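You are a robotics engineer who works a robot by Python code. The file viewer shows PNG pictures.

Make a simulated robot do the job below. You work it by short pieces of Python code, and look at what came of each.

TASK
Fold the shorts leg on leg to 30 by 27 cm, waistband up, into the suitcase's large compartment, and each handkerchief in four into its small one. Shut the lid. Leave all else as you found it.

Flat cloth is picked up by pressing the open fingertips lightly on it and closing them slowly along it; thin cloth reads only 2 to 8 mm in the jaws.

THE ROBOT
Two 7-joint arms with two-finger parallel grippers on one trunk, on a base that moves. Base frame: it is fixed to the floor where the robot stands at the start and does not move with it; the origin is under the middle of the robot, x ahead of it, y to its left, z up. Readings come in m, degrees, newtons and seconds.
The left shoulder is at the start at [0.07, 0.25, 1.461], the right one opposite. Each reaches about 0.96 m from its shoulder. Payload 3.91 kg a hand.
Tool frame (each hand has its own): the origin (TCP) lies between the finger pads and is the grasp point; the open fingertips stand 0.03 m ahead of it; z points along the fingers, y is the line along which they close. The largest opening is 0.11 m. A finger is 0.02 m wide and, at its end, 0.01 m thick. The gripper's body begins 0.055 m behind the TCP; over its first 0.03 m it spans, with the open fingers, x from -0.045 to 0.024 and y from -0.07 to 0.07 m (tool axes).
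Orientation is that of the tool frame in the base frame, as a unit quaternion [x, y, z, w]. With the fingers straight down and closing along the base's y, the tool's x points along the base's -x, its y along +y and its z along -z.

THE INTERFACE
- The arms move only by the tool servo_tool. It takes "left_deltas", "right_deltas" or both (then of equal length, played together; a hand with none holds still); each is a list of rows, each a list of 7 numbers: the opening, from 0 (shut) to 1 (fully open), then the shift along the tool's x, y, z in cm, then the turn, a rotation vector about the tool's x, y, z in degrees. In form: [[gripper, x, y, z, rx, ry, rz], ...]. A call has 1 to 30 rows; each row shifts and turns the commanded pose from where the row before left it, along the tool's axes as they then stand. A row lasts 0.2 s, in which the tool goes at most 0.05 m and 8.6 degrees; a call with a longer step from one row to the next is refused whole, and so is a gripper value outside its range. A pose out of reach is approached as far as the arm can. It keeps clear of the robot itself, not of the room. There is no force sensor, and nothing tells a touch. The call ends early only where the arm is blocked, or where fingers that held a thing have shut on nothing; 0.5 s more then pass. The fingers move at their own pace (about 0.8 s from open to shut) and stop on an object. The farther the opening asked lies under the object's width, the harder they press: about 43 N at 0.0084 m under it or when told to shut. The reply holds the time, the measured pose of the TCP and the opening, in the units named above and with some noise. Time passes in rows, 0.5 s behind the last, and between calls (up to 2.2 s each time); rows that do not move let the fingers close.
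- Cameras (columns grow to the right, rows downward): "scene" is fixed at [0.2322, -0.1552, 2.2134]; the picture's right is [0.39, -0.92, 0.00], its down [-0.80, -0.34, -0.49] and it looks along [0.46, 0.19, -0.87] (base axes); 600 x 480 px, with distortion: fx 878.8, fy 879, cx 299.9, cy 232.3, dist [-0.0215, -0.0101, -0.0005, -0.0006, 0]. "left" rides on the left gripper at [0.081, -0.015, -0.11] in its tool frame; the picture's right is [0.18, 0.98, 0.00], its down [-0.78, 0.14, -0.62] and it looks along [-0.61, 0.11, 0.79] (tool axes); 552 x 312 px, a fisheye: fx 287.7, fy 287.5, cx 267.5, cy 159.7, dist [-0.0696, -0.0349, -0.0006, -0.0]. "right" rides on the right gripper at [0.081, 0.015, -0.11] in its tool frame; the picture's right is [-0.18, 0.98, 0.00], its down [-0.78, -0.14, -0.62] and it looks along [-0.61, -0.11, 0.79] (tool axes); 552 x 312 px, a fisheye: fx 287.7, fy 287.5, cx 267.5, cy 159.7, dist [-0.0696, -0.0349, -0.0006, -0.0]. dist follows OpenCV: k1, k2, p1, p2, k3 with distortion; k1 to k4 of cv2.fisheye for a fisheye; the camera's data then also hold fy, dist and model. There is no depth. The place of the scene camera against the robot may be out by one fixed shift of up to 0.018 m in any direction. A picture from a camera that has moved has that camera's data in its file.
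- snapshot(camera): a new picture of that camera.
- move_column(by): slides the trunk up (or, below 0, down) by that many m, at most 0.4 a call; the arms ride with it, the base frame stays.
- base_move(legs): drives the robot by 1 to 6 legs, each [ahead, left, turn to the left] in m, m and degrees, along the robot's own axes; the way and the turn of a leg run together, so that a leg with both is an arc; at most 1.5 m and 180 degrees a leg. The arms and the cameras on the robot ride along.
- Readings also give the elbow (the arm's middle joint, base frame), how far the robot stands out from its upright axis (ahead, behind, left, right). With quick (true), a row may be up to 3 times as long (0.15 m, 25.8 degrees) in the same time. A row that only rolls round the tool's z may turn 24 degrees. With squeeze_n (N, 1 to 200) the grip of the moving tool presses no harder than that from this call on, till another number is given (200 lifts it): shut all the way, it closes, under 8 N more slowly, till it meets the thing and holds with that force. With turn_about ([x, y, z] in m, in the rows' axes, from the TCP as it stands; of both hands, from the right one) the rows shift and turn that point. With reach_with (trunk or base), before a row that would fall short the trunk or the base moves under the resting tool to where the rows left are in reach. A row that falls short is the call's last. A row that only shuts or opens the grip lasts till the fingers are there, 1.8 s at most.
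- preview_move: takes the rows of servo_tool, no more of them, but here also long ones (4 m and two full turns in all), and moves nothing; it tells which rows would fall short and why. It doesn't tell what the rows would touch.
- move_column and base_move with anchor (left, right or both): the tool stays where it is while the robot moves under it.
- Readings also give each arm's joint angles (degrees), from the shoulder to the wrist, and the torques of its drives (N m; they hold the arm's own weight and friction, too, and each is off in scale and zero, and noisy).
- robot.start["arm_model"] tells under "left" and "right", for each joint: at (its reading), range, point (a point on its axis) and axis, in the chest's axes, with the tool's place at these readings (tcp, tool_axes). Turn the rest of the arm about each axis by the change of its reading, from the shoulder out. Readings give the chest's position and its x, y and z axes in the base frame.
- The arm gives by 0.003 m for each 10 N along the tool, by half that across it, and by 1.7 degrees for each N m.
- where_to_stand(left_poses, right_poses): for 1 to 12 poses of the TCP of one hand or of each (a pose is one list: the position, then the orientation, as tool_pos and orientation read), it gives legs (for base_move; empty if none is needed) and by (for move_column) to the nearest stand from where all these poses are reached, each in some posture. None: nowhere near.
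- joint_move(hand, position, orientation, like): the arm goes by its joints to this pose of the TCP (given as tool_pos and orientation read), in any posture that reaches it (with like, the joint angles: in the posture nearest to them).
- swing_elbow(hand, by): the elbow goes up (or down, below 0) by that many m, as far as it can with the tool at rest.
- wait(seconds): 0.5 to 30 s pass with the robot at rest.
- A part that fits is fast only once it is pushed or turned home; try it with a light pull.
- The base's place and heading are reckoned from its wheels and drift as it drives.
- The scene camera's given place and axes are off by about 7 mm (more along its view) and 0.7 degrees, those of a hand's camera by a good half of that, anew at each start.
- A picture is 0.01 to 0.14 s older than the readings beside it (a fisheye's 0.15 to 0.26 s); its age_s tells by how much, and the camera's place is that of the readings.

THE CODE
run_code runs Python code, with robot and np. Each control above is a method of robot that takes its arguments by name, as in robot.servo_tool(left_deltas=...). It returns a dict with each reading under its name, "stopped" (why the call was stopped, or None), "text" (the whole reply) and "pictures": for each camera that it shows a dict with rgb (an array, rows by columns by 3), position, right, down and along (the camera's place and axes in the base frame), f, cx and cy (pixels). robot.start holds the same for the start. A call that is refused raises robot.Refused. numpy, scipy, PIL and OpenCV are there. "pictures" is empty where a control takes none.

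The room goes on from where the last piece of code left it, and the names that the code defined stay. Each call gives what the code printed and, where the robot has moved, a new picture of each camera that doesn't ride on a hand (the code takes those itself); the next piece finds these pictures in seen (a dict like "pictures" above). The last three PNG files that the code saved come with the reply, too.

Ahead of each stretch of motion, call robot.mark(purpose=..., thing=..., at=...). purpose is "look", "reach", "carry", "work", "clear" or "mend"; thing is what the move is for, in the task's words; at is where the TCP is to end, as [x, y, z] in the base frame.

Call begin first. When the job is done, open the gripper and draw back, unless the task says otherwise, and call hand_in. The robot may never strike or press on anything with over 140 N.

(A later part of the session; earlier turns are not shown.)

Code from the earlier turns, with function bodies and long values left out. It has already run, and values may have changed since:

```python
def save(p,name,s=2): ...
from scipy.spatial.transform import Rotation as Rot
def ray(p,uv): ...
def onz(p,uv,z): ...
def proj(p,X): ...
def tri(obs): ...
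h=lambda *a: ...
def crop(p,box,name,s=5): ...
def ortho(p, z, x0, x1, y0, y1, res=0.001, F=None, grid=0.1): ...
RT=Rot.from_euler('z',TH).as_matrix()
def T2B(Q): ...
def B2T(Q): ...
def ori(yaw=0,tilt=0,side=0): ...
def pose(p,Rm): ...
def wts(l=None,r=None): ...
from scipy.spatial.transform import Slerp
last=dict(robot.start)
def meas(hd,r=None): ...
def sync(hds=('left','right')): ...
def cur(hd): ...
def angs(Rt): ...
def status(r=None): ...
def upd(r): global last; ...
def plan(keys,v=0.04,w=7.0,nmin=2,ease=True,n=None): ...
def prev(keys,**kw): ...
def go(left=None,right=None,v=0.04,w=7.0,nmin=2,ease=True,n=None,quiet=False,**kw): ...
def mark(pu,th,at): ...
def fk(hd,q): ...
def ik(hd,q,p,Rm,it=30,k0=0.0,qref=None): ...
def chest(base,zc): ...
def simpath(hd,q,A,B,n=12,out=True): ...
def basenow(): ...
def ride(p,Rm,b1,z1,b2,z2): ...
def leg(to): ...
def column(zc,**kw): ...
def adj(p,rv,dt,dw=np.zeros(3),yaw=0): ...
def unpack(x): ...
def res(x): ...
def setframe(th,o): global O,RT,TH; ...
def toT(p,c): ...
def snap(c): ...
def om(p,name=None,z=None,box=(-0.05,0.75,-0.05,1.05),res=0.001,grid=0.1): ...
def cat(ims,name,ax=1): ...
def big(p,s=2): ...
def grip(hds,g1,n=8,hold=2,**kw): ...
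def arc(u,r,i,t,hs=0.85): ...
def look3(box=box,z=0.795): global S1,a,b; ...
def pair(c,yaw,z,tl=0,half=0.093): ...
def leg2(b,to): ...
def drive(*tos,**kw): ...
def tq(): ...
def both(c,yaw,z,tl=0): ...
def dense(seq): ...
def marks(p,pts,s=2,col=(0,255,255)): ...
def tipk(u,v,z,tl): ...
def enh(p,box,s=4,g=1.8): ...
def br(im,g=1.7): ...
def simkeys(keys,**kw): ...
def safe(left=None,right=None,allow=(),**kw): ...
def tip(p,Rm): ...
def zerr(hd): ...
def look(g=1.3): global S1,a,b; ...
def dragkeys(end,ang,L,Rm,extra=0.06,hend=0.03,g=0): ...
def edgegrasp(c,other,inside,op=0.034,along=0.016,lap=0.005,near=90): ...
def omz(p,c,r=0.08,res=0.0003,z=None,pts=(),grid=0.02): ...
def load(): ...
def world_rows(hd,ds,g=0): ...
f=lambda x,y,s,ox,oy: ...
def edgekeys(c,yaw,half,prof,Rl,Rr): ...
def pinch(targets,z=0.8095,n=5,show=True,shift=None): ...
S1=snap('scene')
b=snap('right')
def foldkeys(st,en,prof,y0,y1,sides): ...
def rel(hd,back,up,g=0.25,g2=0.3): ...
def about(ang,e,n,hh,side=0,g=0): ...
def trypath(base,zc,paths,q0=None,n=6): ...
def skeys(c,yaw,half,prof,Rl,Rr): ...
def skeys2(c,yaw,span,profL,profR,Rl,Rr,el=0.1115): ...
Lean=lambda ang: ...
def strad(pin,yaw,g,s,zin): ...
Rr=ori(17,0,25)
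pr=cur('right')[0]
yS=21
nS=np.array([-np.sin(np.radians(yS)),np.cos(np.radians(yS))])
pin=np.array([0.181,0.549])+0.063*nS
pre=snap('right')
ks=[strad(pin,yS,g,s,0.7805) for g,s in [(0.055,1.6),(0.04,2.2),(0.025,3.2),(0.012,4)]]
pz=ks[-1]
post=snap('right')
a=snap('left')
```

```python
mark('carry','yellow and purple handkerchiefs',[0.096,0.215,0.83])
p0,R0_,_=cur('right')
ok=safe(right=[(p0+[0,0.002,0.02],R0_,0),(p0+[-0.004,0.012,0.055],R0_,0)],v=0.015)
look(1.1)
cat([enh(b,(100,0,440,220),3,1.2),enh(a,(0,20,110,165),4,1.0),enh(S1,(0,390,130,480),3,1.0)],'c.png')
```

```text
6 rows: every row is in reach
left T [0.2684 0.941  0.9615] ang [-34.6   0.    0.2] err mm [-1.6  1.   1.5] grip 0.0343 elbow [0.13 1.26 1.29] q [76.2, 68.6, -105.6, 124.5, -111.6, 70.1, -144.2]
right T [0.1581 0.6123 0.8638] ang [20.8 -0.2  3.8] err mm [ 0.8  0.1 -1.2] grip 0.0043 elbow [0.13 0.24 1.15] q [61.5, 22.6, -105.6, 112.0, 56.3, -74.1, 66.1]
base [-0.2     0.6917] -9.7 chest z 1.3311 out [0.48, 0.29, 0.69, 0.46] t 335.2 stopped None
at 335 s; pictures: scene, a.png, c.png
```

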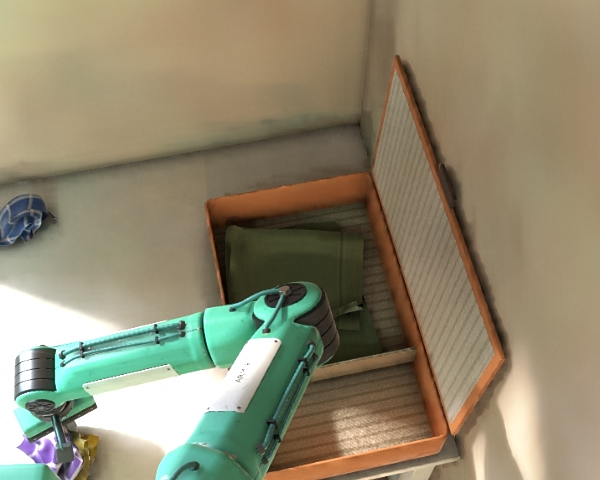

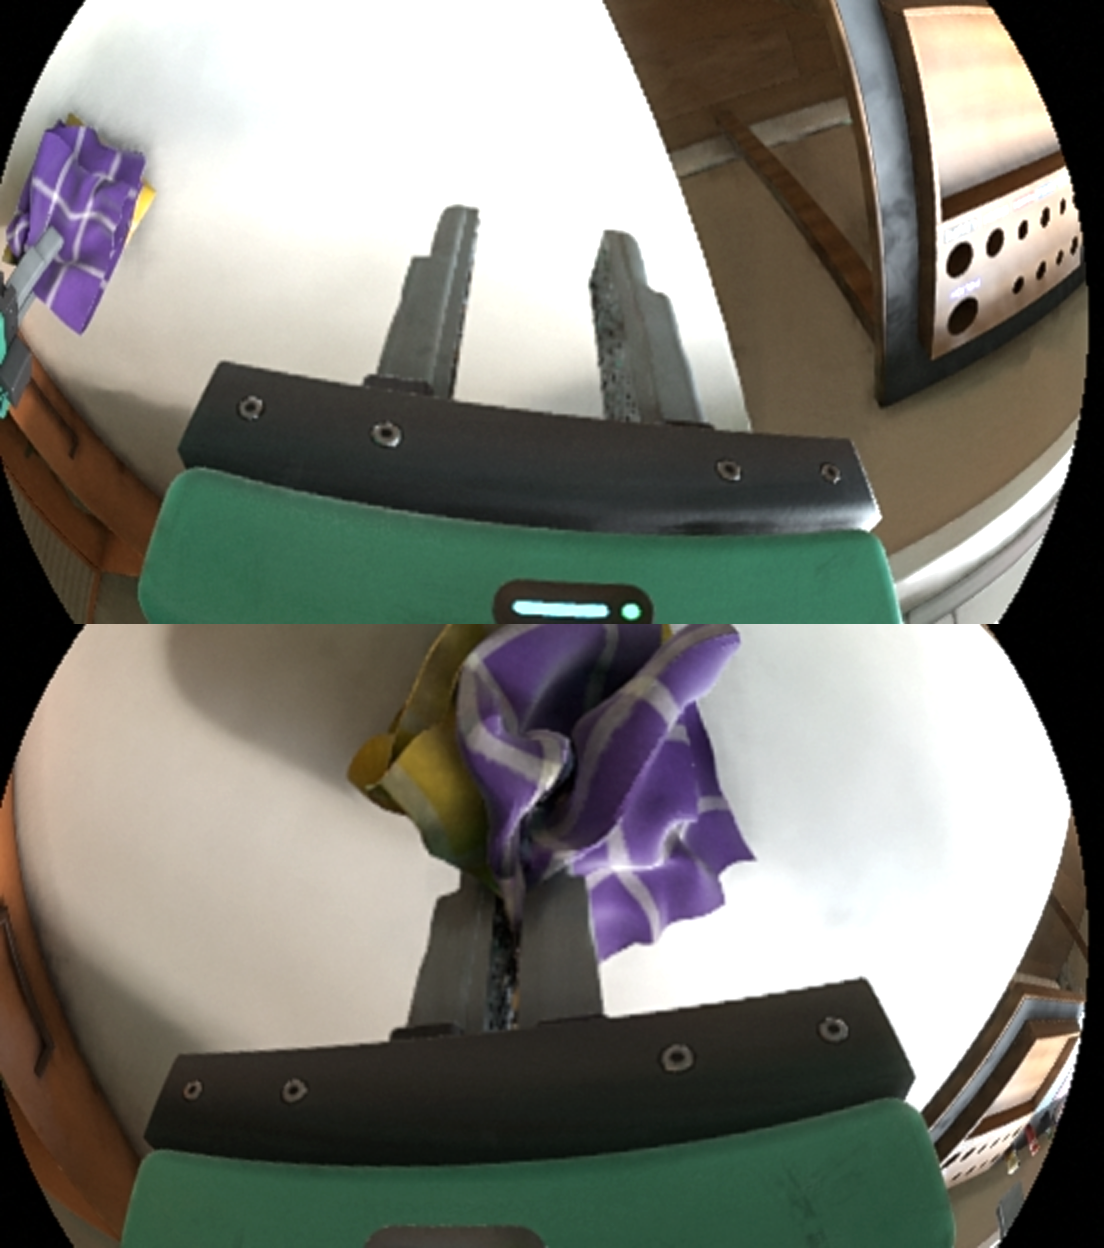

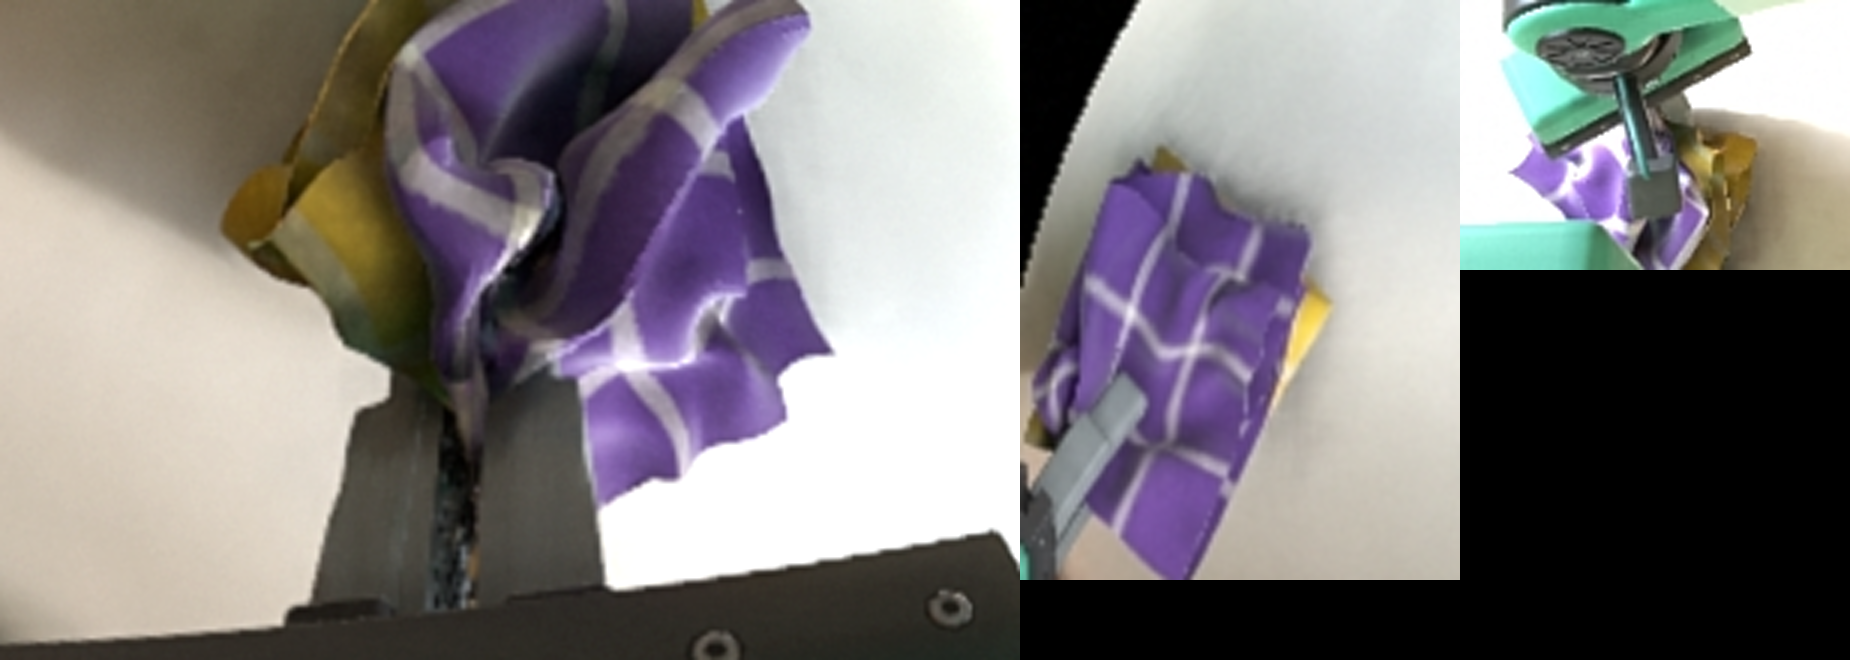

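```python
Rr=ori(25,0,12)
ok=safe(right=[(tip([0.15,0.635,0.88],ori(22,0,7)),ori(22,0,7),0),(tip([0.15,0.63,1.0],Rr),Rr,0)],v=0.028)
look(1.1)
RC=ori(-5,0,22)
pathC=[(tip([0.092,0.255,0.99],RC),RC,0),(tip([0.092,0.26,0.86],RC),RC,0),(tip([0.092,0.23,0.80],RC),RC,0)]
for base in [(-0.185,0.675,-47),(-0.2,0.72,-35),(-0.2,0.70,-40),(-0.22,0.70,-45),(-0.2,0.72,-50)]:
    c,Rc=chest(base,1.33); q=np.array(last['right_joint angles']); 
    # hand rides with the base
    b0=basenow(); c0,Rc0=chest(b0,1.33); p,Rm,_=cur('right'); p1=Rc@(Rc0.T@(p-c0))+c; R1=Rc@Rc0.T@Rm
    el=Rc@fk('right',q)[2][3]+c
    seq=[(p1,R1)]+[(k[0],k[1]) for k in pathC]; ev=[el[1]]; er=0
    for A,B in zip(seq[:-1],seq[1:]):
        sl=Slerp([0,1],Rot.from_matrix([A[1],B[1]]))
        for t in np.linspace(0,1,7)[1:]:
            q,e=ik('right',q,Rc.T@(A[0]*(1-t)+B[0]*t-c),Rc.T@sl(t).as_matrix(),it=15); er=max(er,e); ev.append((Rc@fk('right',q)[2][3]+c)[1])
    print(base,p1.round(2),'elbow v',round(ev[0],3),round(min(ev),3),round(er,4),q.round(0),(Rc@fk('right',q)[2][3]+c).round(2),'left',(Rc@(Rc0.T@(cur('left')[0]-c0))+c).round(2))
```

```text
8 rows: every row is in reach
left T [0.2683 0.9411 0.9617] ang [-34.6   0.    0.2] err mm [-1.7  1.1  1.7] grip 0.0343 elbow [0.13 1.26 1.29] q [76.2, 68.6, -105.6, 124.5, -111.6, 70.1, -144.2]
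right T [0.153  0.6252 1.028 ] ang [24.8  0.1 11.5] err mm [ 0.4  0.9 -1.3] grip 0.0043 elbow [0.15 0.22 1.22] q [73.0, 25.6, -93.6, 125.3, 75.8, -79.6, 65.0]
base [-0.2     0.6917] -9.7 chest z 1.3308 out [0.5, 0.29, 0.69, 0.47] t 337.4 stopped None
(-0.185, 0.675, -47) [0.05 0.41 1.03] elbow v 0.093 0.073 0.0 [ 59.  31. -93.  82.  89. -65.   5.] [-0.25  0.11  1.15] left [0.34 0.59 0.96]
(-0.2, 0.72, -35) [0.09 0.51 1.03] elbow v 0.149 0.086 0.0 [ 58.  46. -92.  85.  93. -61.   3.] [-0.24  0.11  1.17] left [0.33 0.74 0.96]
(-0.2, 0.7, -40) [0.07 0.46 1.03] elbow v 0.121 0.079 0.0 [ 58.  39. -92.  83.  91. -63.   4.] [-0.25  0.11  1.16] left [0.33 0.68 0.96]
(-0.22, 0.7, -45) [0.03 0.44 1.03] elbow v 0.118 0.096 0.0 [ 60.  29. -92.  75.  91. -66.   1.] [-0.26  0.13  1.15] left [0.31 0.63 0.96]
(-0.2, 0.72, -50) [0.03 0.44 1.03] elbow v 0.14 0.126 0.0 [ 60.  25. -92.  70.  92. -68.  -4.] [-0.26  0.17  1.15] left [0.32 0.61 0.96]
at 338 s; pictures: scene, a.png
```

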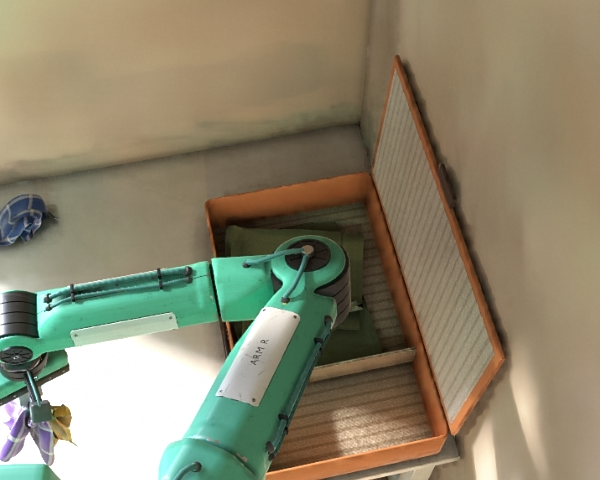

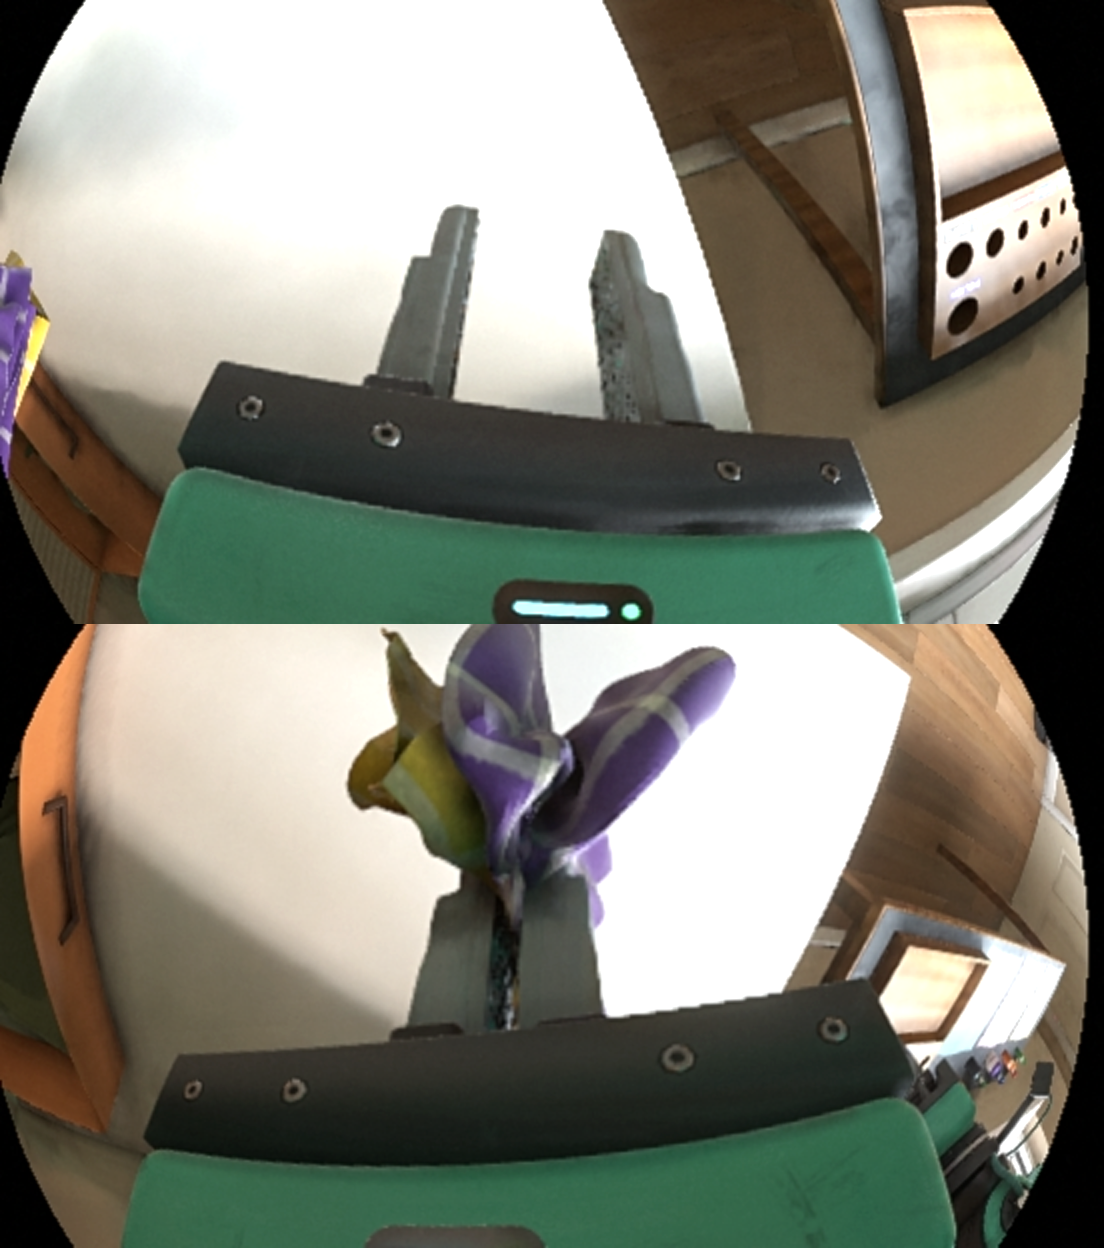

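```python
drive([-0.22,0.732,-50])
look(1.1)
cat([om(b,None,box=(-0.05,0.3,0.0,0.45),res=0.0006,grid=0.05,z=0.879),om(S1,None,box=(-0.05,0.3,0.0,0.45),res=0.0006,grid=0.05,z=0.879)],'c.png')
```

```text
left T [0.2974 0.6121 0.9611] ang [-75.7   0.    0.3] err mm [0. 0. 0.] grip 0.0343 elbow [0.4  0.94 1.29] q [76.2, 68.6, -105.6, 124.5, -111.6, 70.1, -144.2]
right T [0.0026 0.4498 1.0281] ang [-16.1   0.2  11.7] err mm [0. 0. 0.] grip 0.0043 elbow [-0.27  0.15  1.22] q [72.9, 25.8, -93.5, 125.3, 75.8, -79.3, 64.7]
base [-0.2212  0.7286] -51.0 chest z 1.3308 out [0.5, 0.29, 0.69, 0.47] t 340.6 stopped None
at 341 s; pictures: scene, a.png, c.png
```

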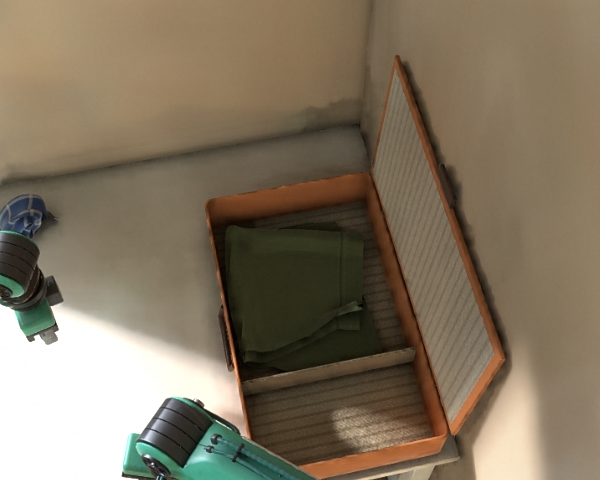

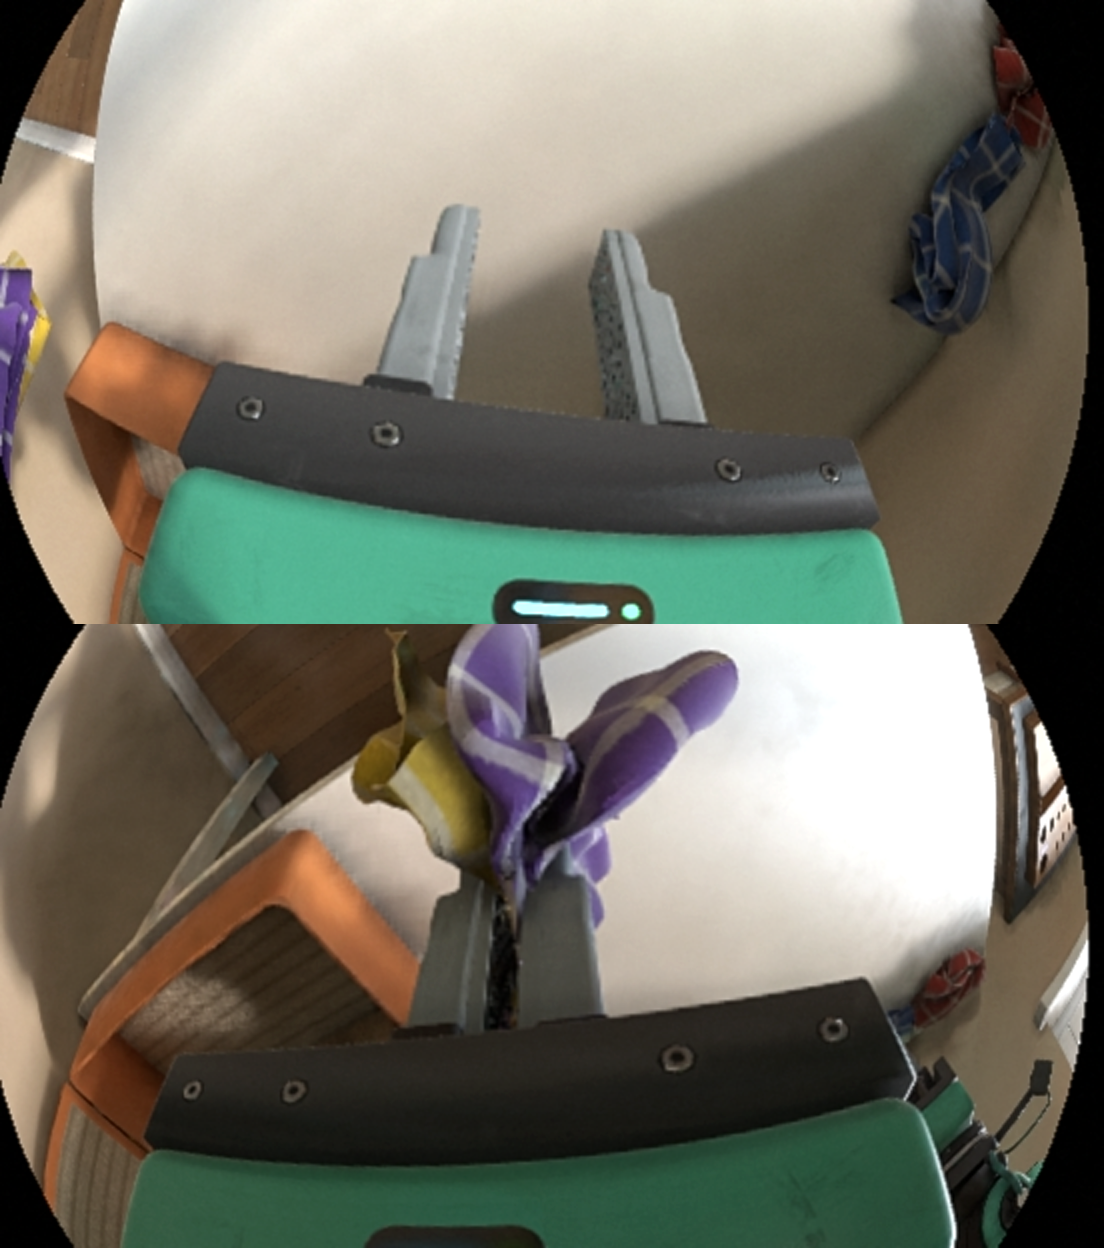

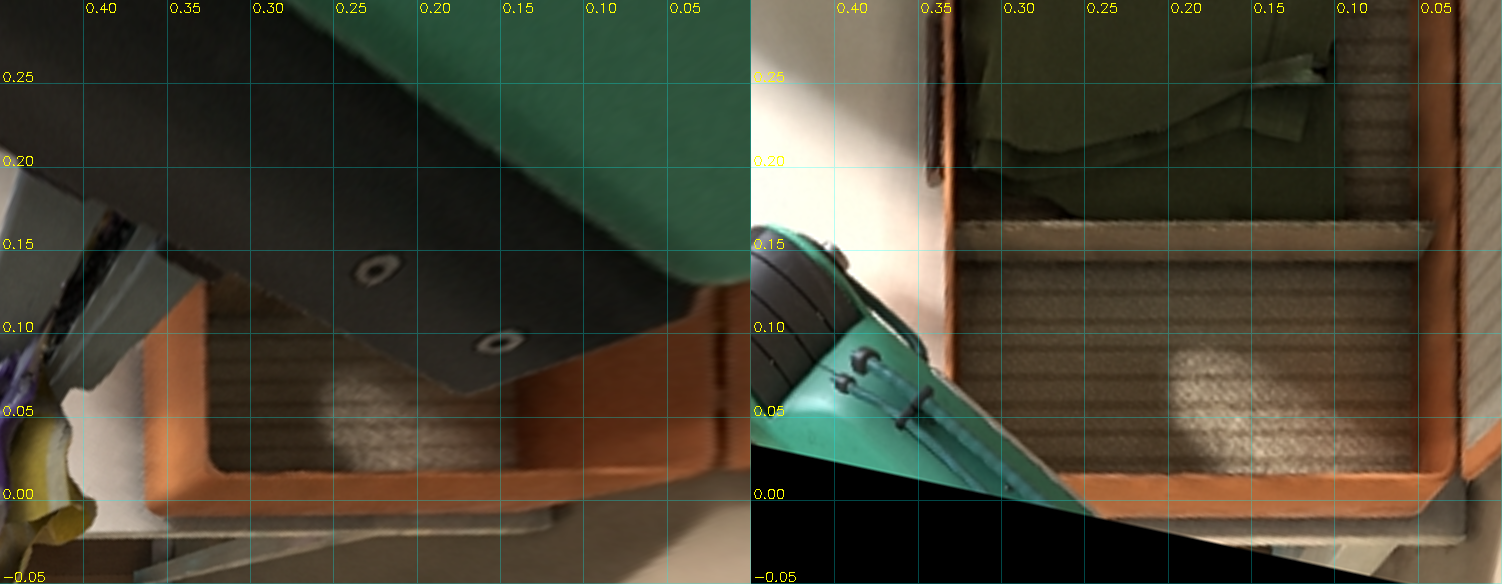

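```python
RC=ori(-4,0,20)
ks=[(tip([0.085,0.42,0.955],ori(-6,0,16)),ori(-6,0,16),0),(tip([0.096,0.36,0.918],RC),RC,0),(tip([0.097,0.305,0.897],RC),RC,0),(tip([0.097,0.262,0.85],RC),RC,0)]
ok=safe(right=ks,v=0.028)
look(1.1)
cat([enh(S1,(200,330,440,480),5,1.3)],'c.png')
```

```text
13 rows: every row is in reach
left T [0.2971 0.6124 0.9613] ang [-75.7   0.    0.3] err mm [-0.3  0.3  0.2] grip 0.0343 elbow [0.4  0.94 1.29] q [76.2, 68.7, -105.6, 124.6, -111.6, 70.1, -144.2]
right T [0.0953 0.2508 0.8791] ang [-4.1  0.1 19.9] err mm [-1.  -0.9  0.9] grip 0.0043 elbow [-0.27  0.17  1.17] q [64.7, 23.5, -91.8, 77.4, 89.8, -71.0, 4.1]
base [-0.2211  0.7285] -50.9 chest z 1.3305 out [0.68, 0.29, 0.69, 0.46] t 344.2 stopped None
at 344 s; pictures: scene, a.png, c.png
```

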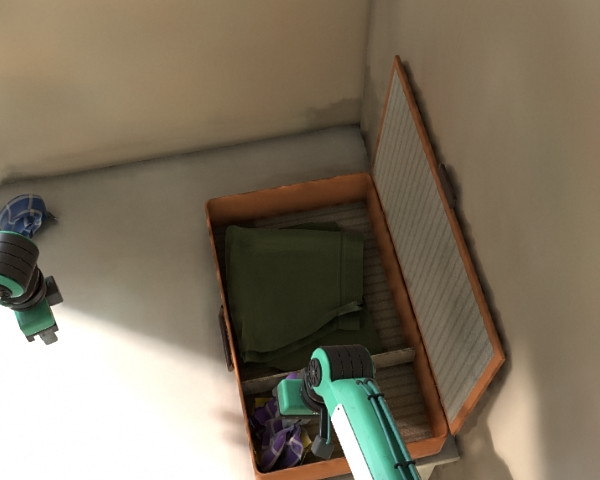

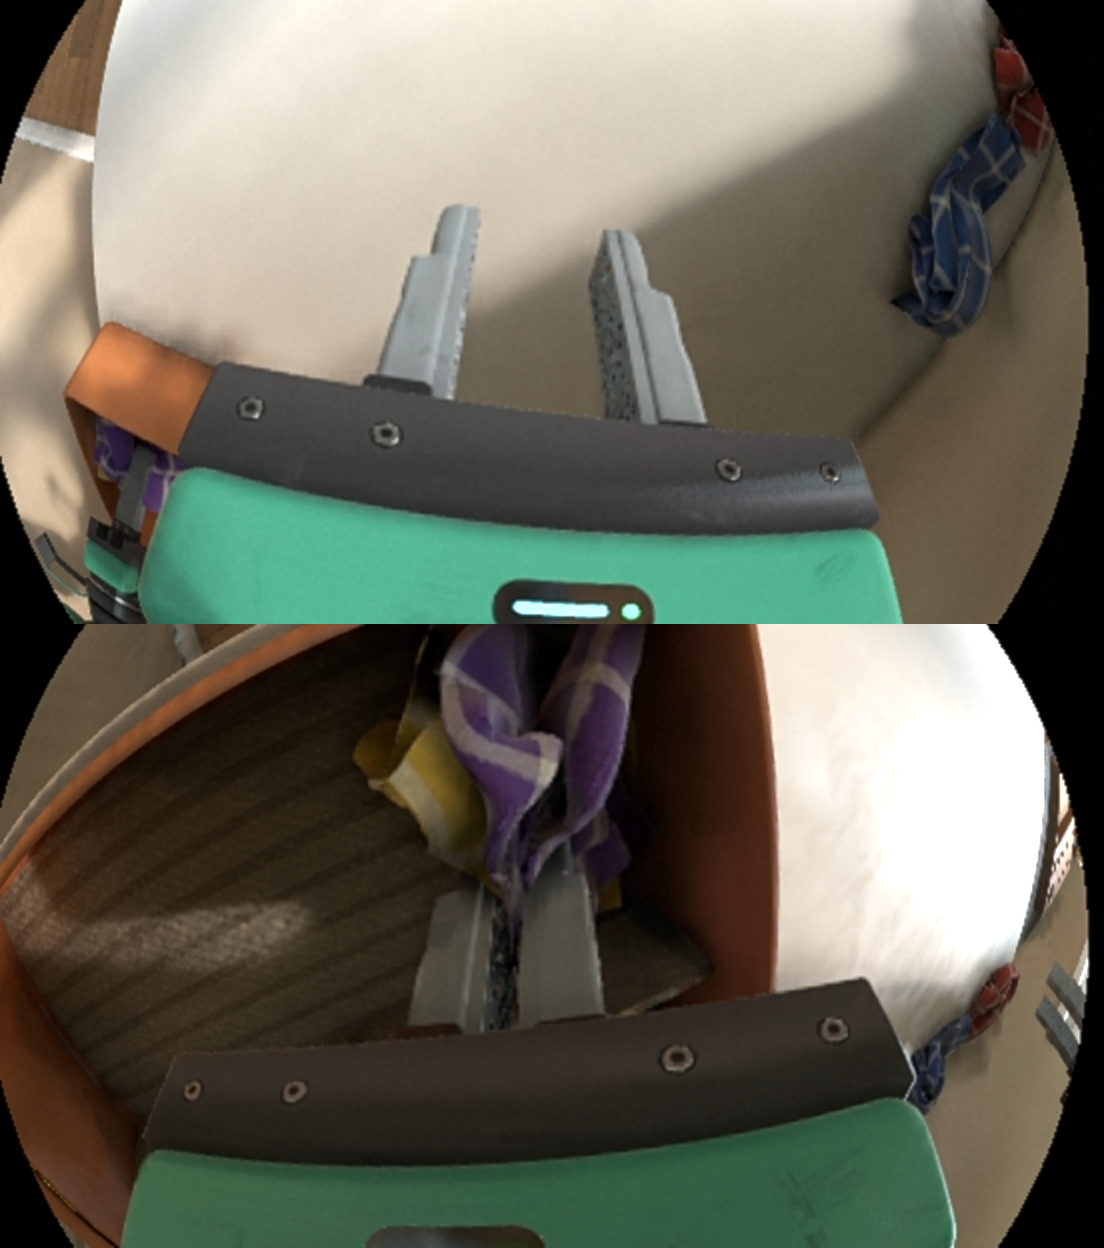

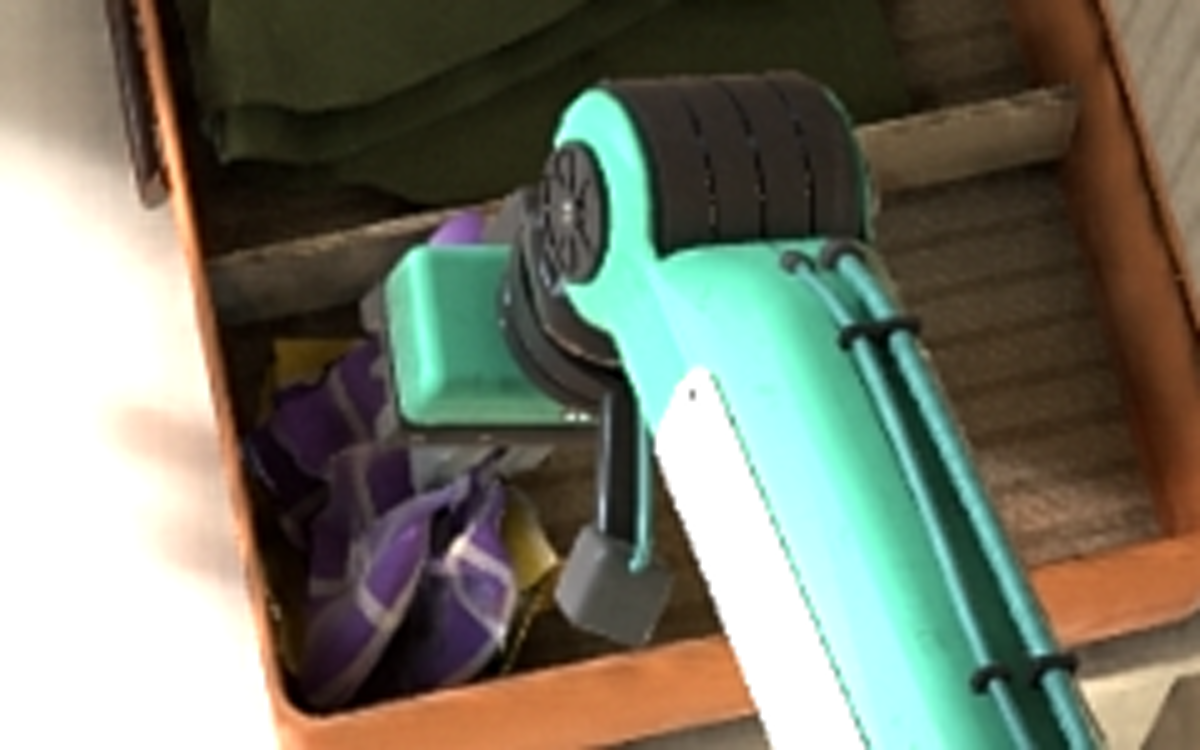

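```python
ks=[(tip([0.10,0.238,0.828],ori(-7,0,23)),ori(-7,0,23),0),(tip([0.101,0.212,0.803],ori(-8,0,27)),ori(-8,0,27),0)]
ok=safe(right=ks,v=0.016,allow=('case',))
look(1.5); print(load())
cat([enh(S1,(200,330,440,480),5,1.4)],'c.png')
```

```text
7 rows: every row is in reach
left T [0.297  0.6125 0.9613] ang [-75.7   0.    0.3] err mm [-0.3  0.4  0.2] grip 0.0343 elbow [0.4  0.94 1.29] q [76.2, 68.7, -105.6, 124.6, -111.6, 70.1, -144.2]
right T [0.0984 0.1977 0.8306] ang [-7.7  0.2 26.8] err mm [-0.7 -0.8  0.9] grip 0.0043 elbow [-0.25  0.19  1.14] q [59.9, 20.1, -87.0, 58.8, 97.1, -71.8, -10.9]
base [-0.2211  0.7285] -50.9 chest z 1.3307 out [0.74, 0.29, 0.69, 0.44] t 346.0 stopped None
{'left': [-0.3, 0.4, 0.2], 'right': [-0.7, -0.8, 0.9]}
at 346 s; pictures: scene, a.png, c.png
```

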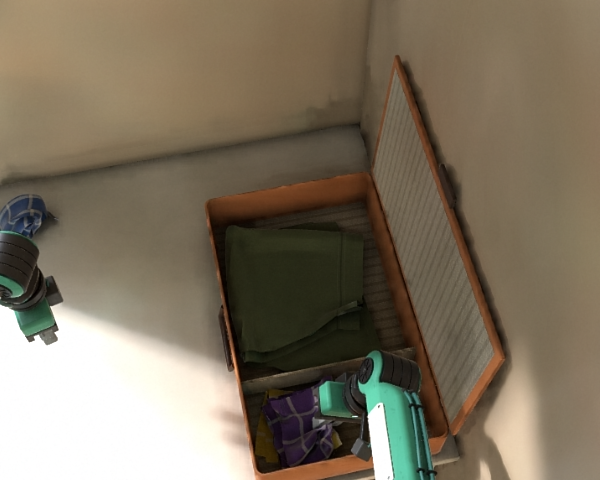

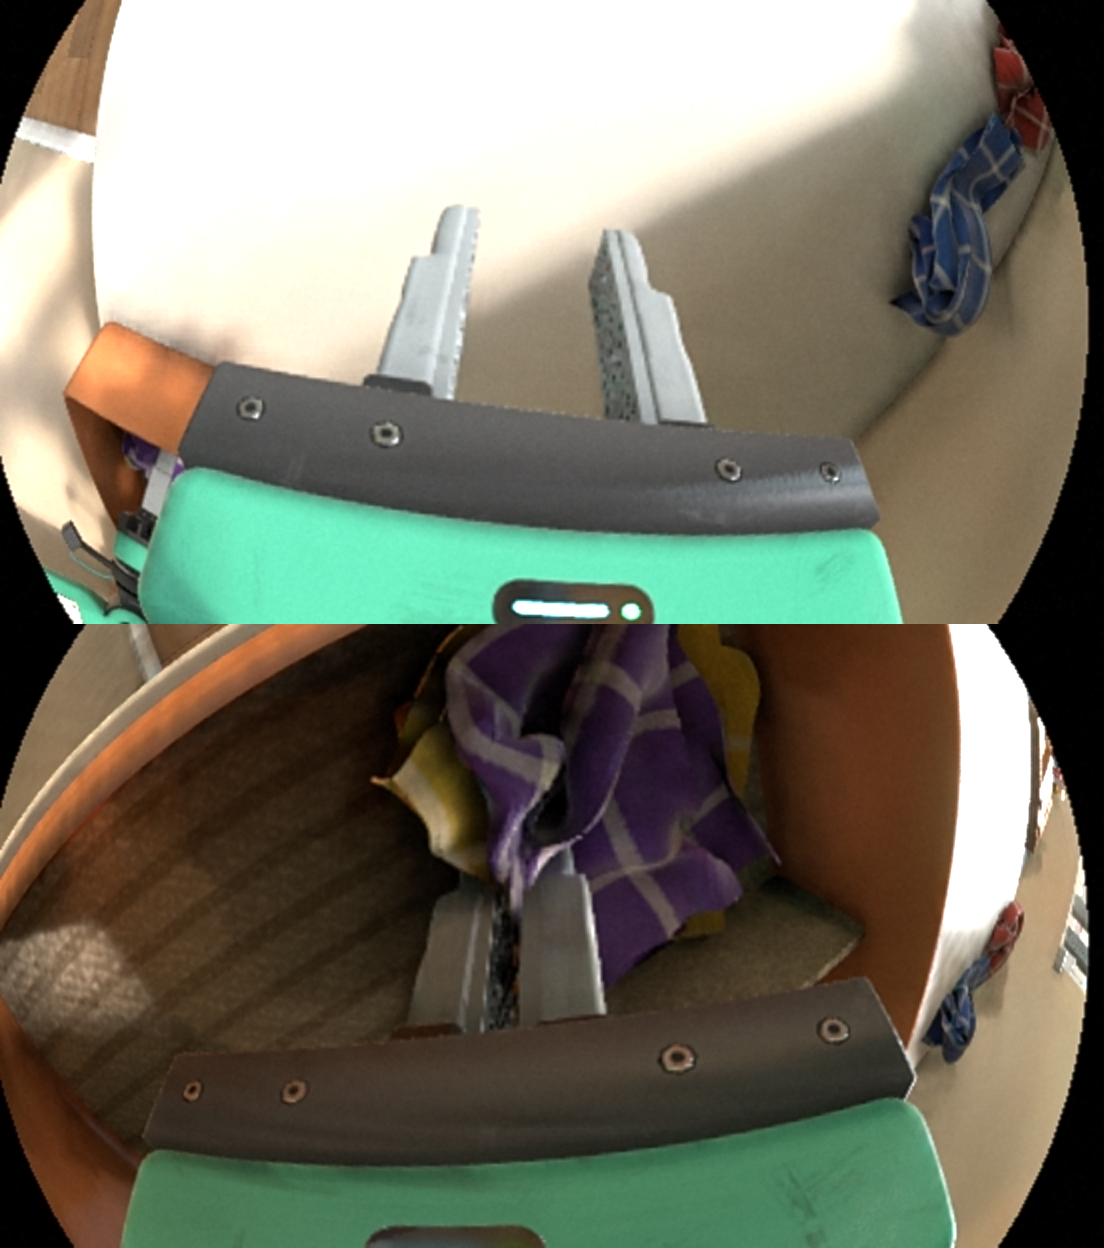

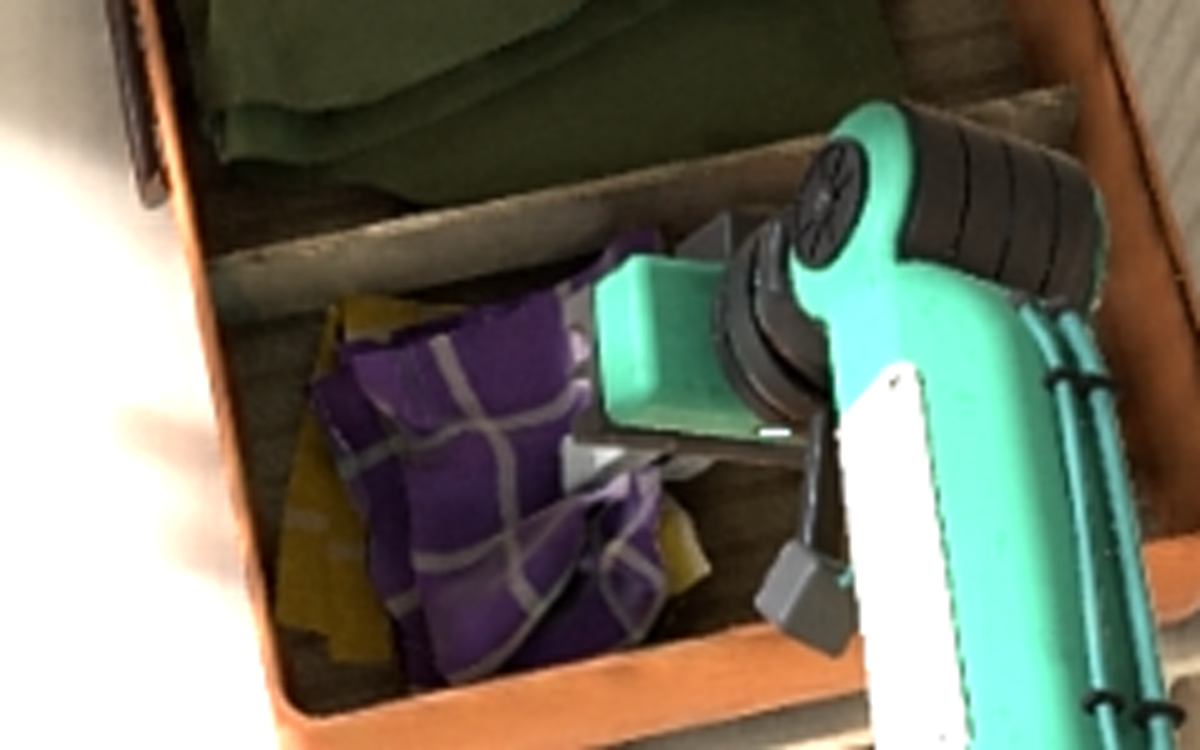

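```python
mark('clear','yellow and purple handkerchiefs',[0.09,0.22,0.96])
pr,Rr,_=cur('right')
ks=[(pr+[-0.001,-0.014,0.002],Rr,0.33),(pr+[-0.003,-0.03,0.028],ori(-8,0,20),0.5),(np.array([0.093,0.17,0.90]),ori(-6,0,10),0.65),(np.array([0.085,0.22,0.96]),ori(-4,0,0),0.85)]
ok=safe(right=ks,v=0.022,allow=('case',))
look(1.5)
cat([enh(S1,(200,330,440,480),4,1.4),br(om(b,None,box=(-0.02,0.22,0.1,0.36),res=0.0004,grid=0.02,z=0.80),1.5)],'c.png')
```

```text
10 rows: every row is in reach
left T [0.2969 0.6123 0.9613] ang [-75.7   0.    0.3] err mm [-0.5  0.2  0.2] grip 0.0343 elbow [0.4  0.94 1.29] q [76.2, 68.7, -105.6, 124.6, -111.6, 70.1, -144.2]
right T [0.0845 0.2198 0.9615] ang [-4.   0.1  0.2] err mm [-0.5 -0.2  1.5] grip 0.0948 elbow [-0.27  0.14  1.24] q [75.8, 26.5, -96.6, 91.0, 76.7, -77.2, 19.7]
base [-0.2211  0.7285] -50.9 chest z 1.3306 out [0.65, 0.29, 0.69, 0.48] t 348.7 stopped None
at 349 s; pictures: scene, a.png, c.png
```

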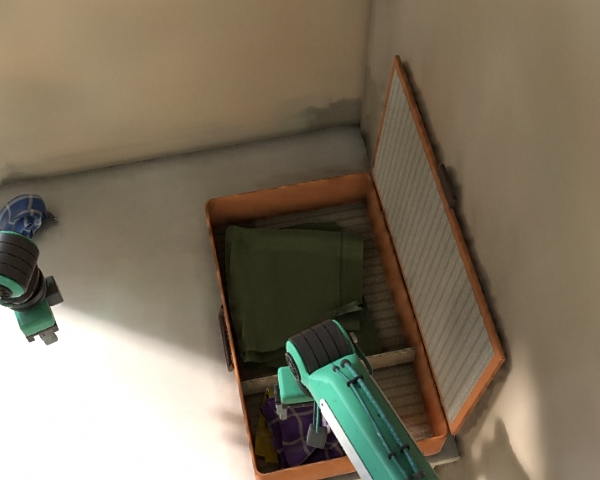

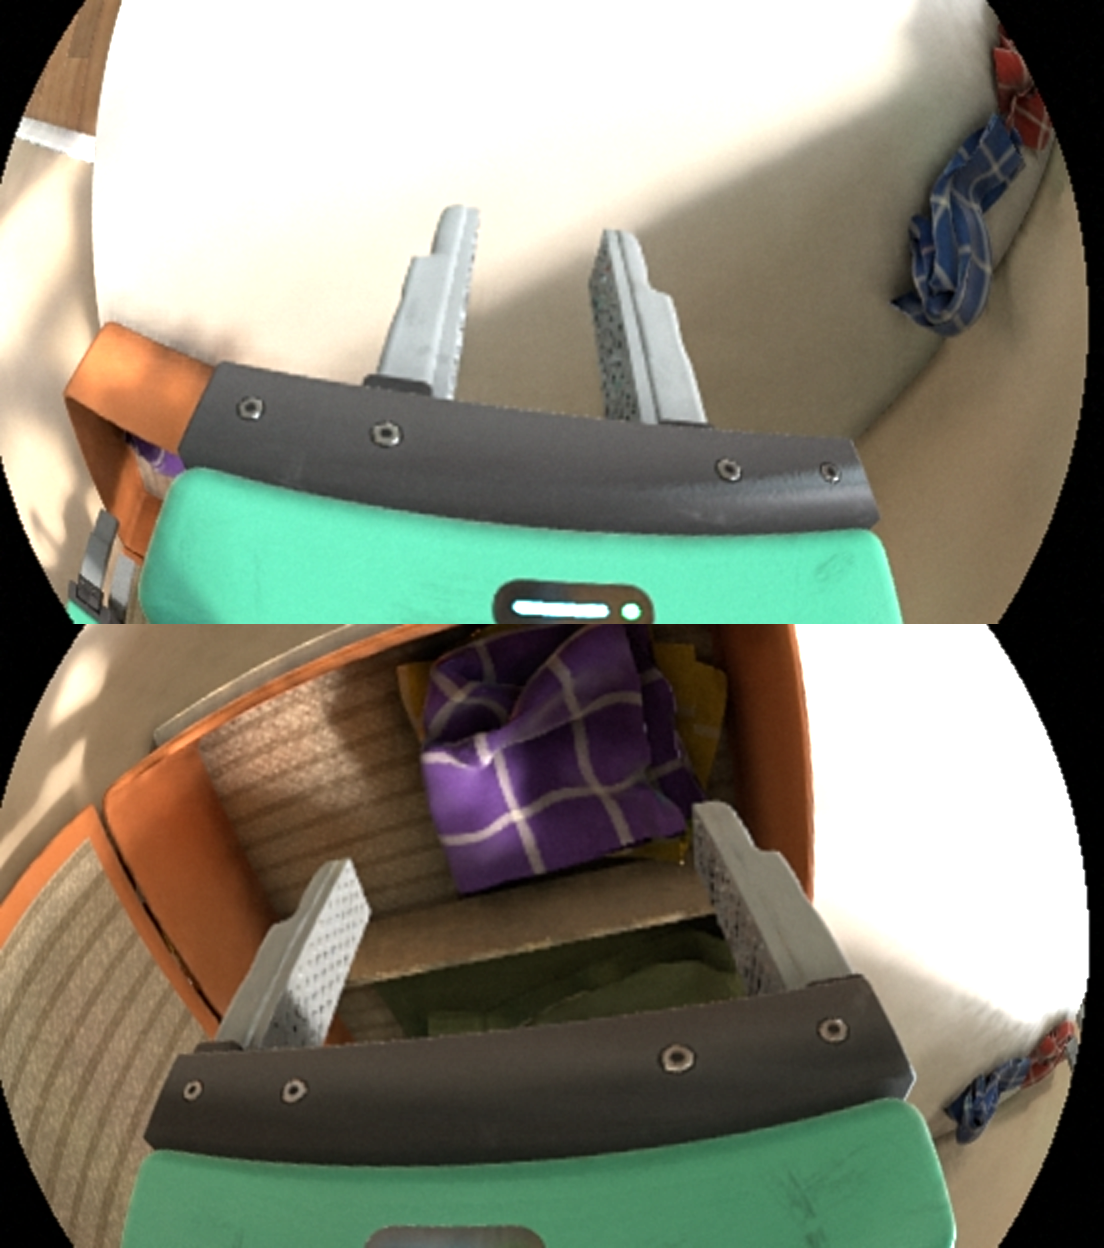

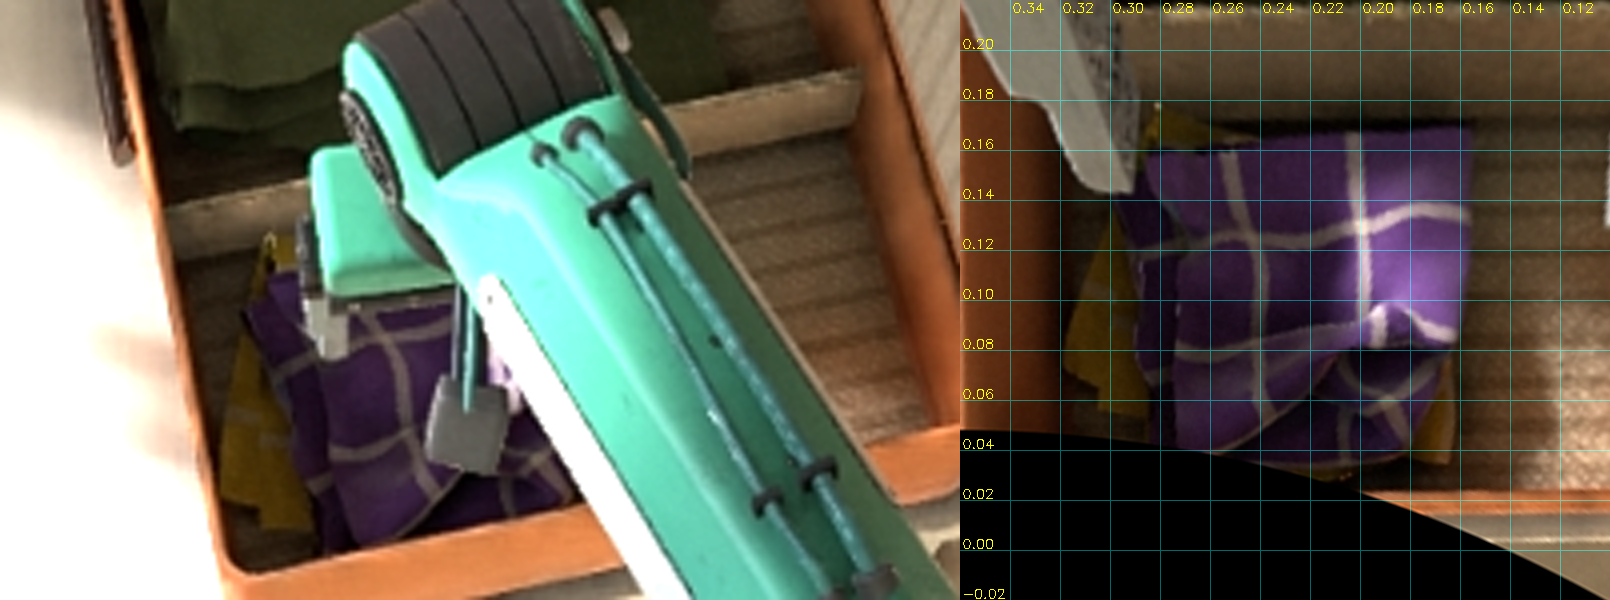

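```python
print([k for k in b.keys()])
pT,RTt=B2T(last['right_tool_pos']),RT.T@Rot.from_quat(last['right_orientation']).as_matrix() if 'right_orientation' in last else None
def synth(p,ang):
    Rm=ori(*ang); q=dict(b)
    for k in ('right','down','along'): q[k]=Rm@(RTt.T@np.array(b[k]))
    q['position']=np.array(p)+Rm@(RTt.T@(np.array(b['position'])-pT)); return q
c1=synth([0.1144,0.6161,0.906],(94.9,-0.2,0.2)); c2=synth([0.0536,0.4552,0.8986],(98,0.3,0))
print(tri([(c1,h(812,14)),(c2,h(770,120))]),tri([(c1,h(795,126)),(c2,h(735,232))]))
cat([br(om(a,None,box=(0.48,0.72,0.56,0.92),res=0.0004,grid=0.02,z=0.79),1.8),br(om(S1,None,box=(0.48,0.72,0.56,0.76),res=0.0004,grid=0.02,z=0.79),1.4)],'c.png')
```

```text
['position', 'right', 'down', 'along', 'f', 'cx', 'cy', 'fy', 'dist', 'model', 'age_s', 'rgb']
(array([-0.2734,  0.6116,  0.2658]), [array([-0.1, -0.1]), array([0.1, 0.1])]) (array([-0.2268,  0.7777,  0.3094]), [array([-0.9, -0.5]), array([0.8, 0.5])])
at 349 s; pictures: c.png
```

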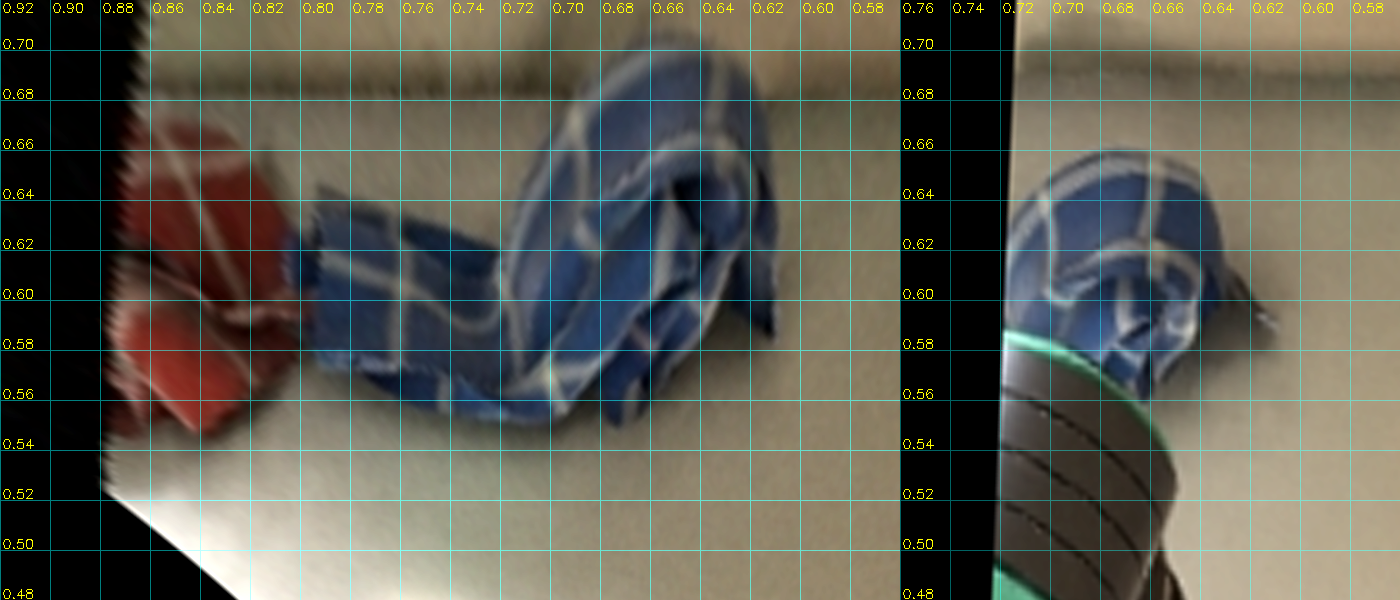

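```python
print(tri([(a,h(891,301)),(S1,np.array([58.5,220.]))]))
mark('reach','blue handkerchief',[0.595,0.616,0.815])
drive([-0.21,0.722,-27],[-0.14,0.652,-4])
Rr=ori(35,8,0)
kr=[(tip([0.585,0.605,0.86],Rr),Rr,0.3)]
print(simkeys({'right':kr})); print(prev({'right':kr})['text'])
kr2=kr+[(tip([0.595,0.616,0.782],Rr),Rr,0.3)]
print(simkeys({'right':kr2})); print(prev({'right':kr2})['text'])
```

```text
(array([0.5918, 0.6098, 0.784 ]), [array([-0.2, -0. ]), array([-0.1, -0.1])])
left T [0.3018 0.953  0.961 ] ang [-28.7   0.    0.2] err mm [0. 0. 0.] grip 0.0343 elbow [0.13 1.25 1.29] q [76.2, 68.6, -105.6, 124.6, -111.6, 70.1, -144.2]
right T [0.4448 0.5297 0.9606] ang [43.  -0.   0.2] err mm [0. 0. 0.] grip 0.0948 elbow [0.26 0.22 1.24] q [75.8, 26.5, -96.6, 90.8, 76.8, -77.2, 19.6]
base [-0.1389  0.6539] -3.8 chest z 1.3303 out [0.65, 0.29, 0.69, 0.48] t 352.0 stopped None
{'right': {'minv': np.float64(0.23), 'minz': np.float64(1.191), 'err': np.float64(0.0), 'q': [69.0, 4.0, -93.0, 47.0, 77.0, -65.0, 7.0], 'bad': []}}
6 rows: every row is in reach
every row is in reach
{'right': {'minv': np.float64(0.233), 'minz': np.float64(1.154), 'err': np.float64(0.0), 'q': [63.0, -9.0, -92.0, 20.0, 79.0, -58.0, -7.0], 'bad': []}}
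8 rows: every row is in reach
every row is in reach
at 352 s; pictures: scene
```

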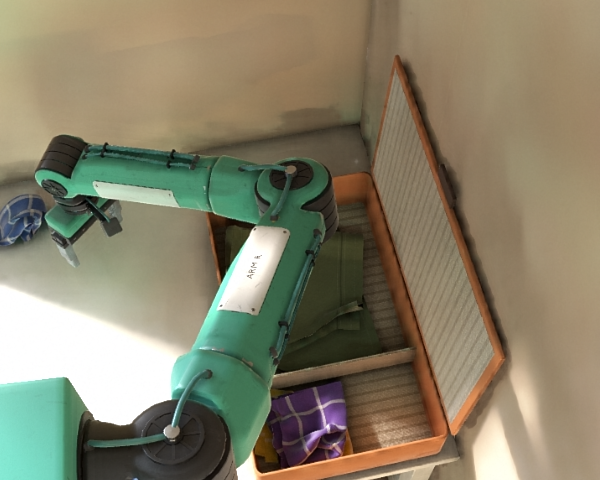

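```python
kl=[(np.array([0.54,0.88,0.925]),ori(0,5),0.8)]
ok=safe(left=kl,right=[(tip([0.578,0.60,0.85],Rr),Rr,0.3)],v=0.04)
look(1.6)
cat([br(om(a,None,box=(0.5,0.72,0.74,1.02),res=0.0003,grid=0.02,z=0.795),1.8),enh(b,(180,20,420,220),4,1.8)],'c.png')
```

```text
8 rows: every row is in reach
left T [0.5394 0.8796 0.9259] ang [ 0.2  5.  -0.3] err mm [-0.6 -0.4  0.9] grip 0.089 elbow [0.27 1.12 1.25] q [74.8, 40.5, -98.3, 81.8, -103.4, 66.9, -130.6]
right T [0.5733 0.597  0.8803] ang [35.1  8.  -0. ] err mm [-1.2 -0.6  0.6] grip 0.0328 elbow [0.28 0.35 1.18] q [68.8, 7.0, -93.2, 52.9, 74.6, -64.9, 10.1]
base [-0.139   0.6539] -3.8 chest z 1.3303 out [0.76, 0.29, 0.57, 0.35] t 354.1 stopped None
at 354 s; pictures: scene, a.png, c.png
```

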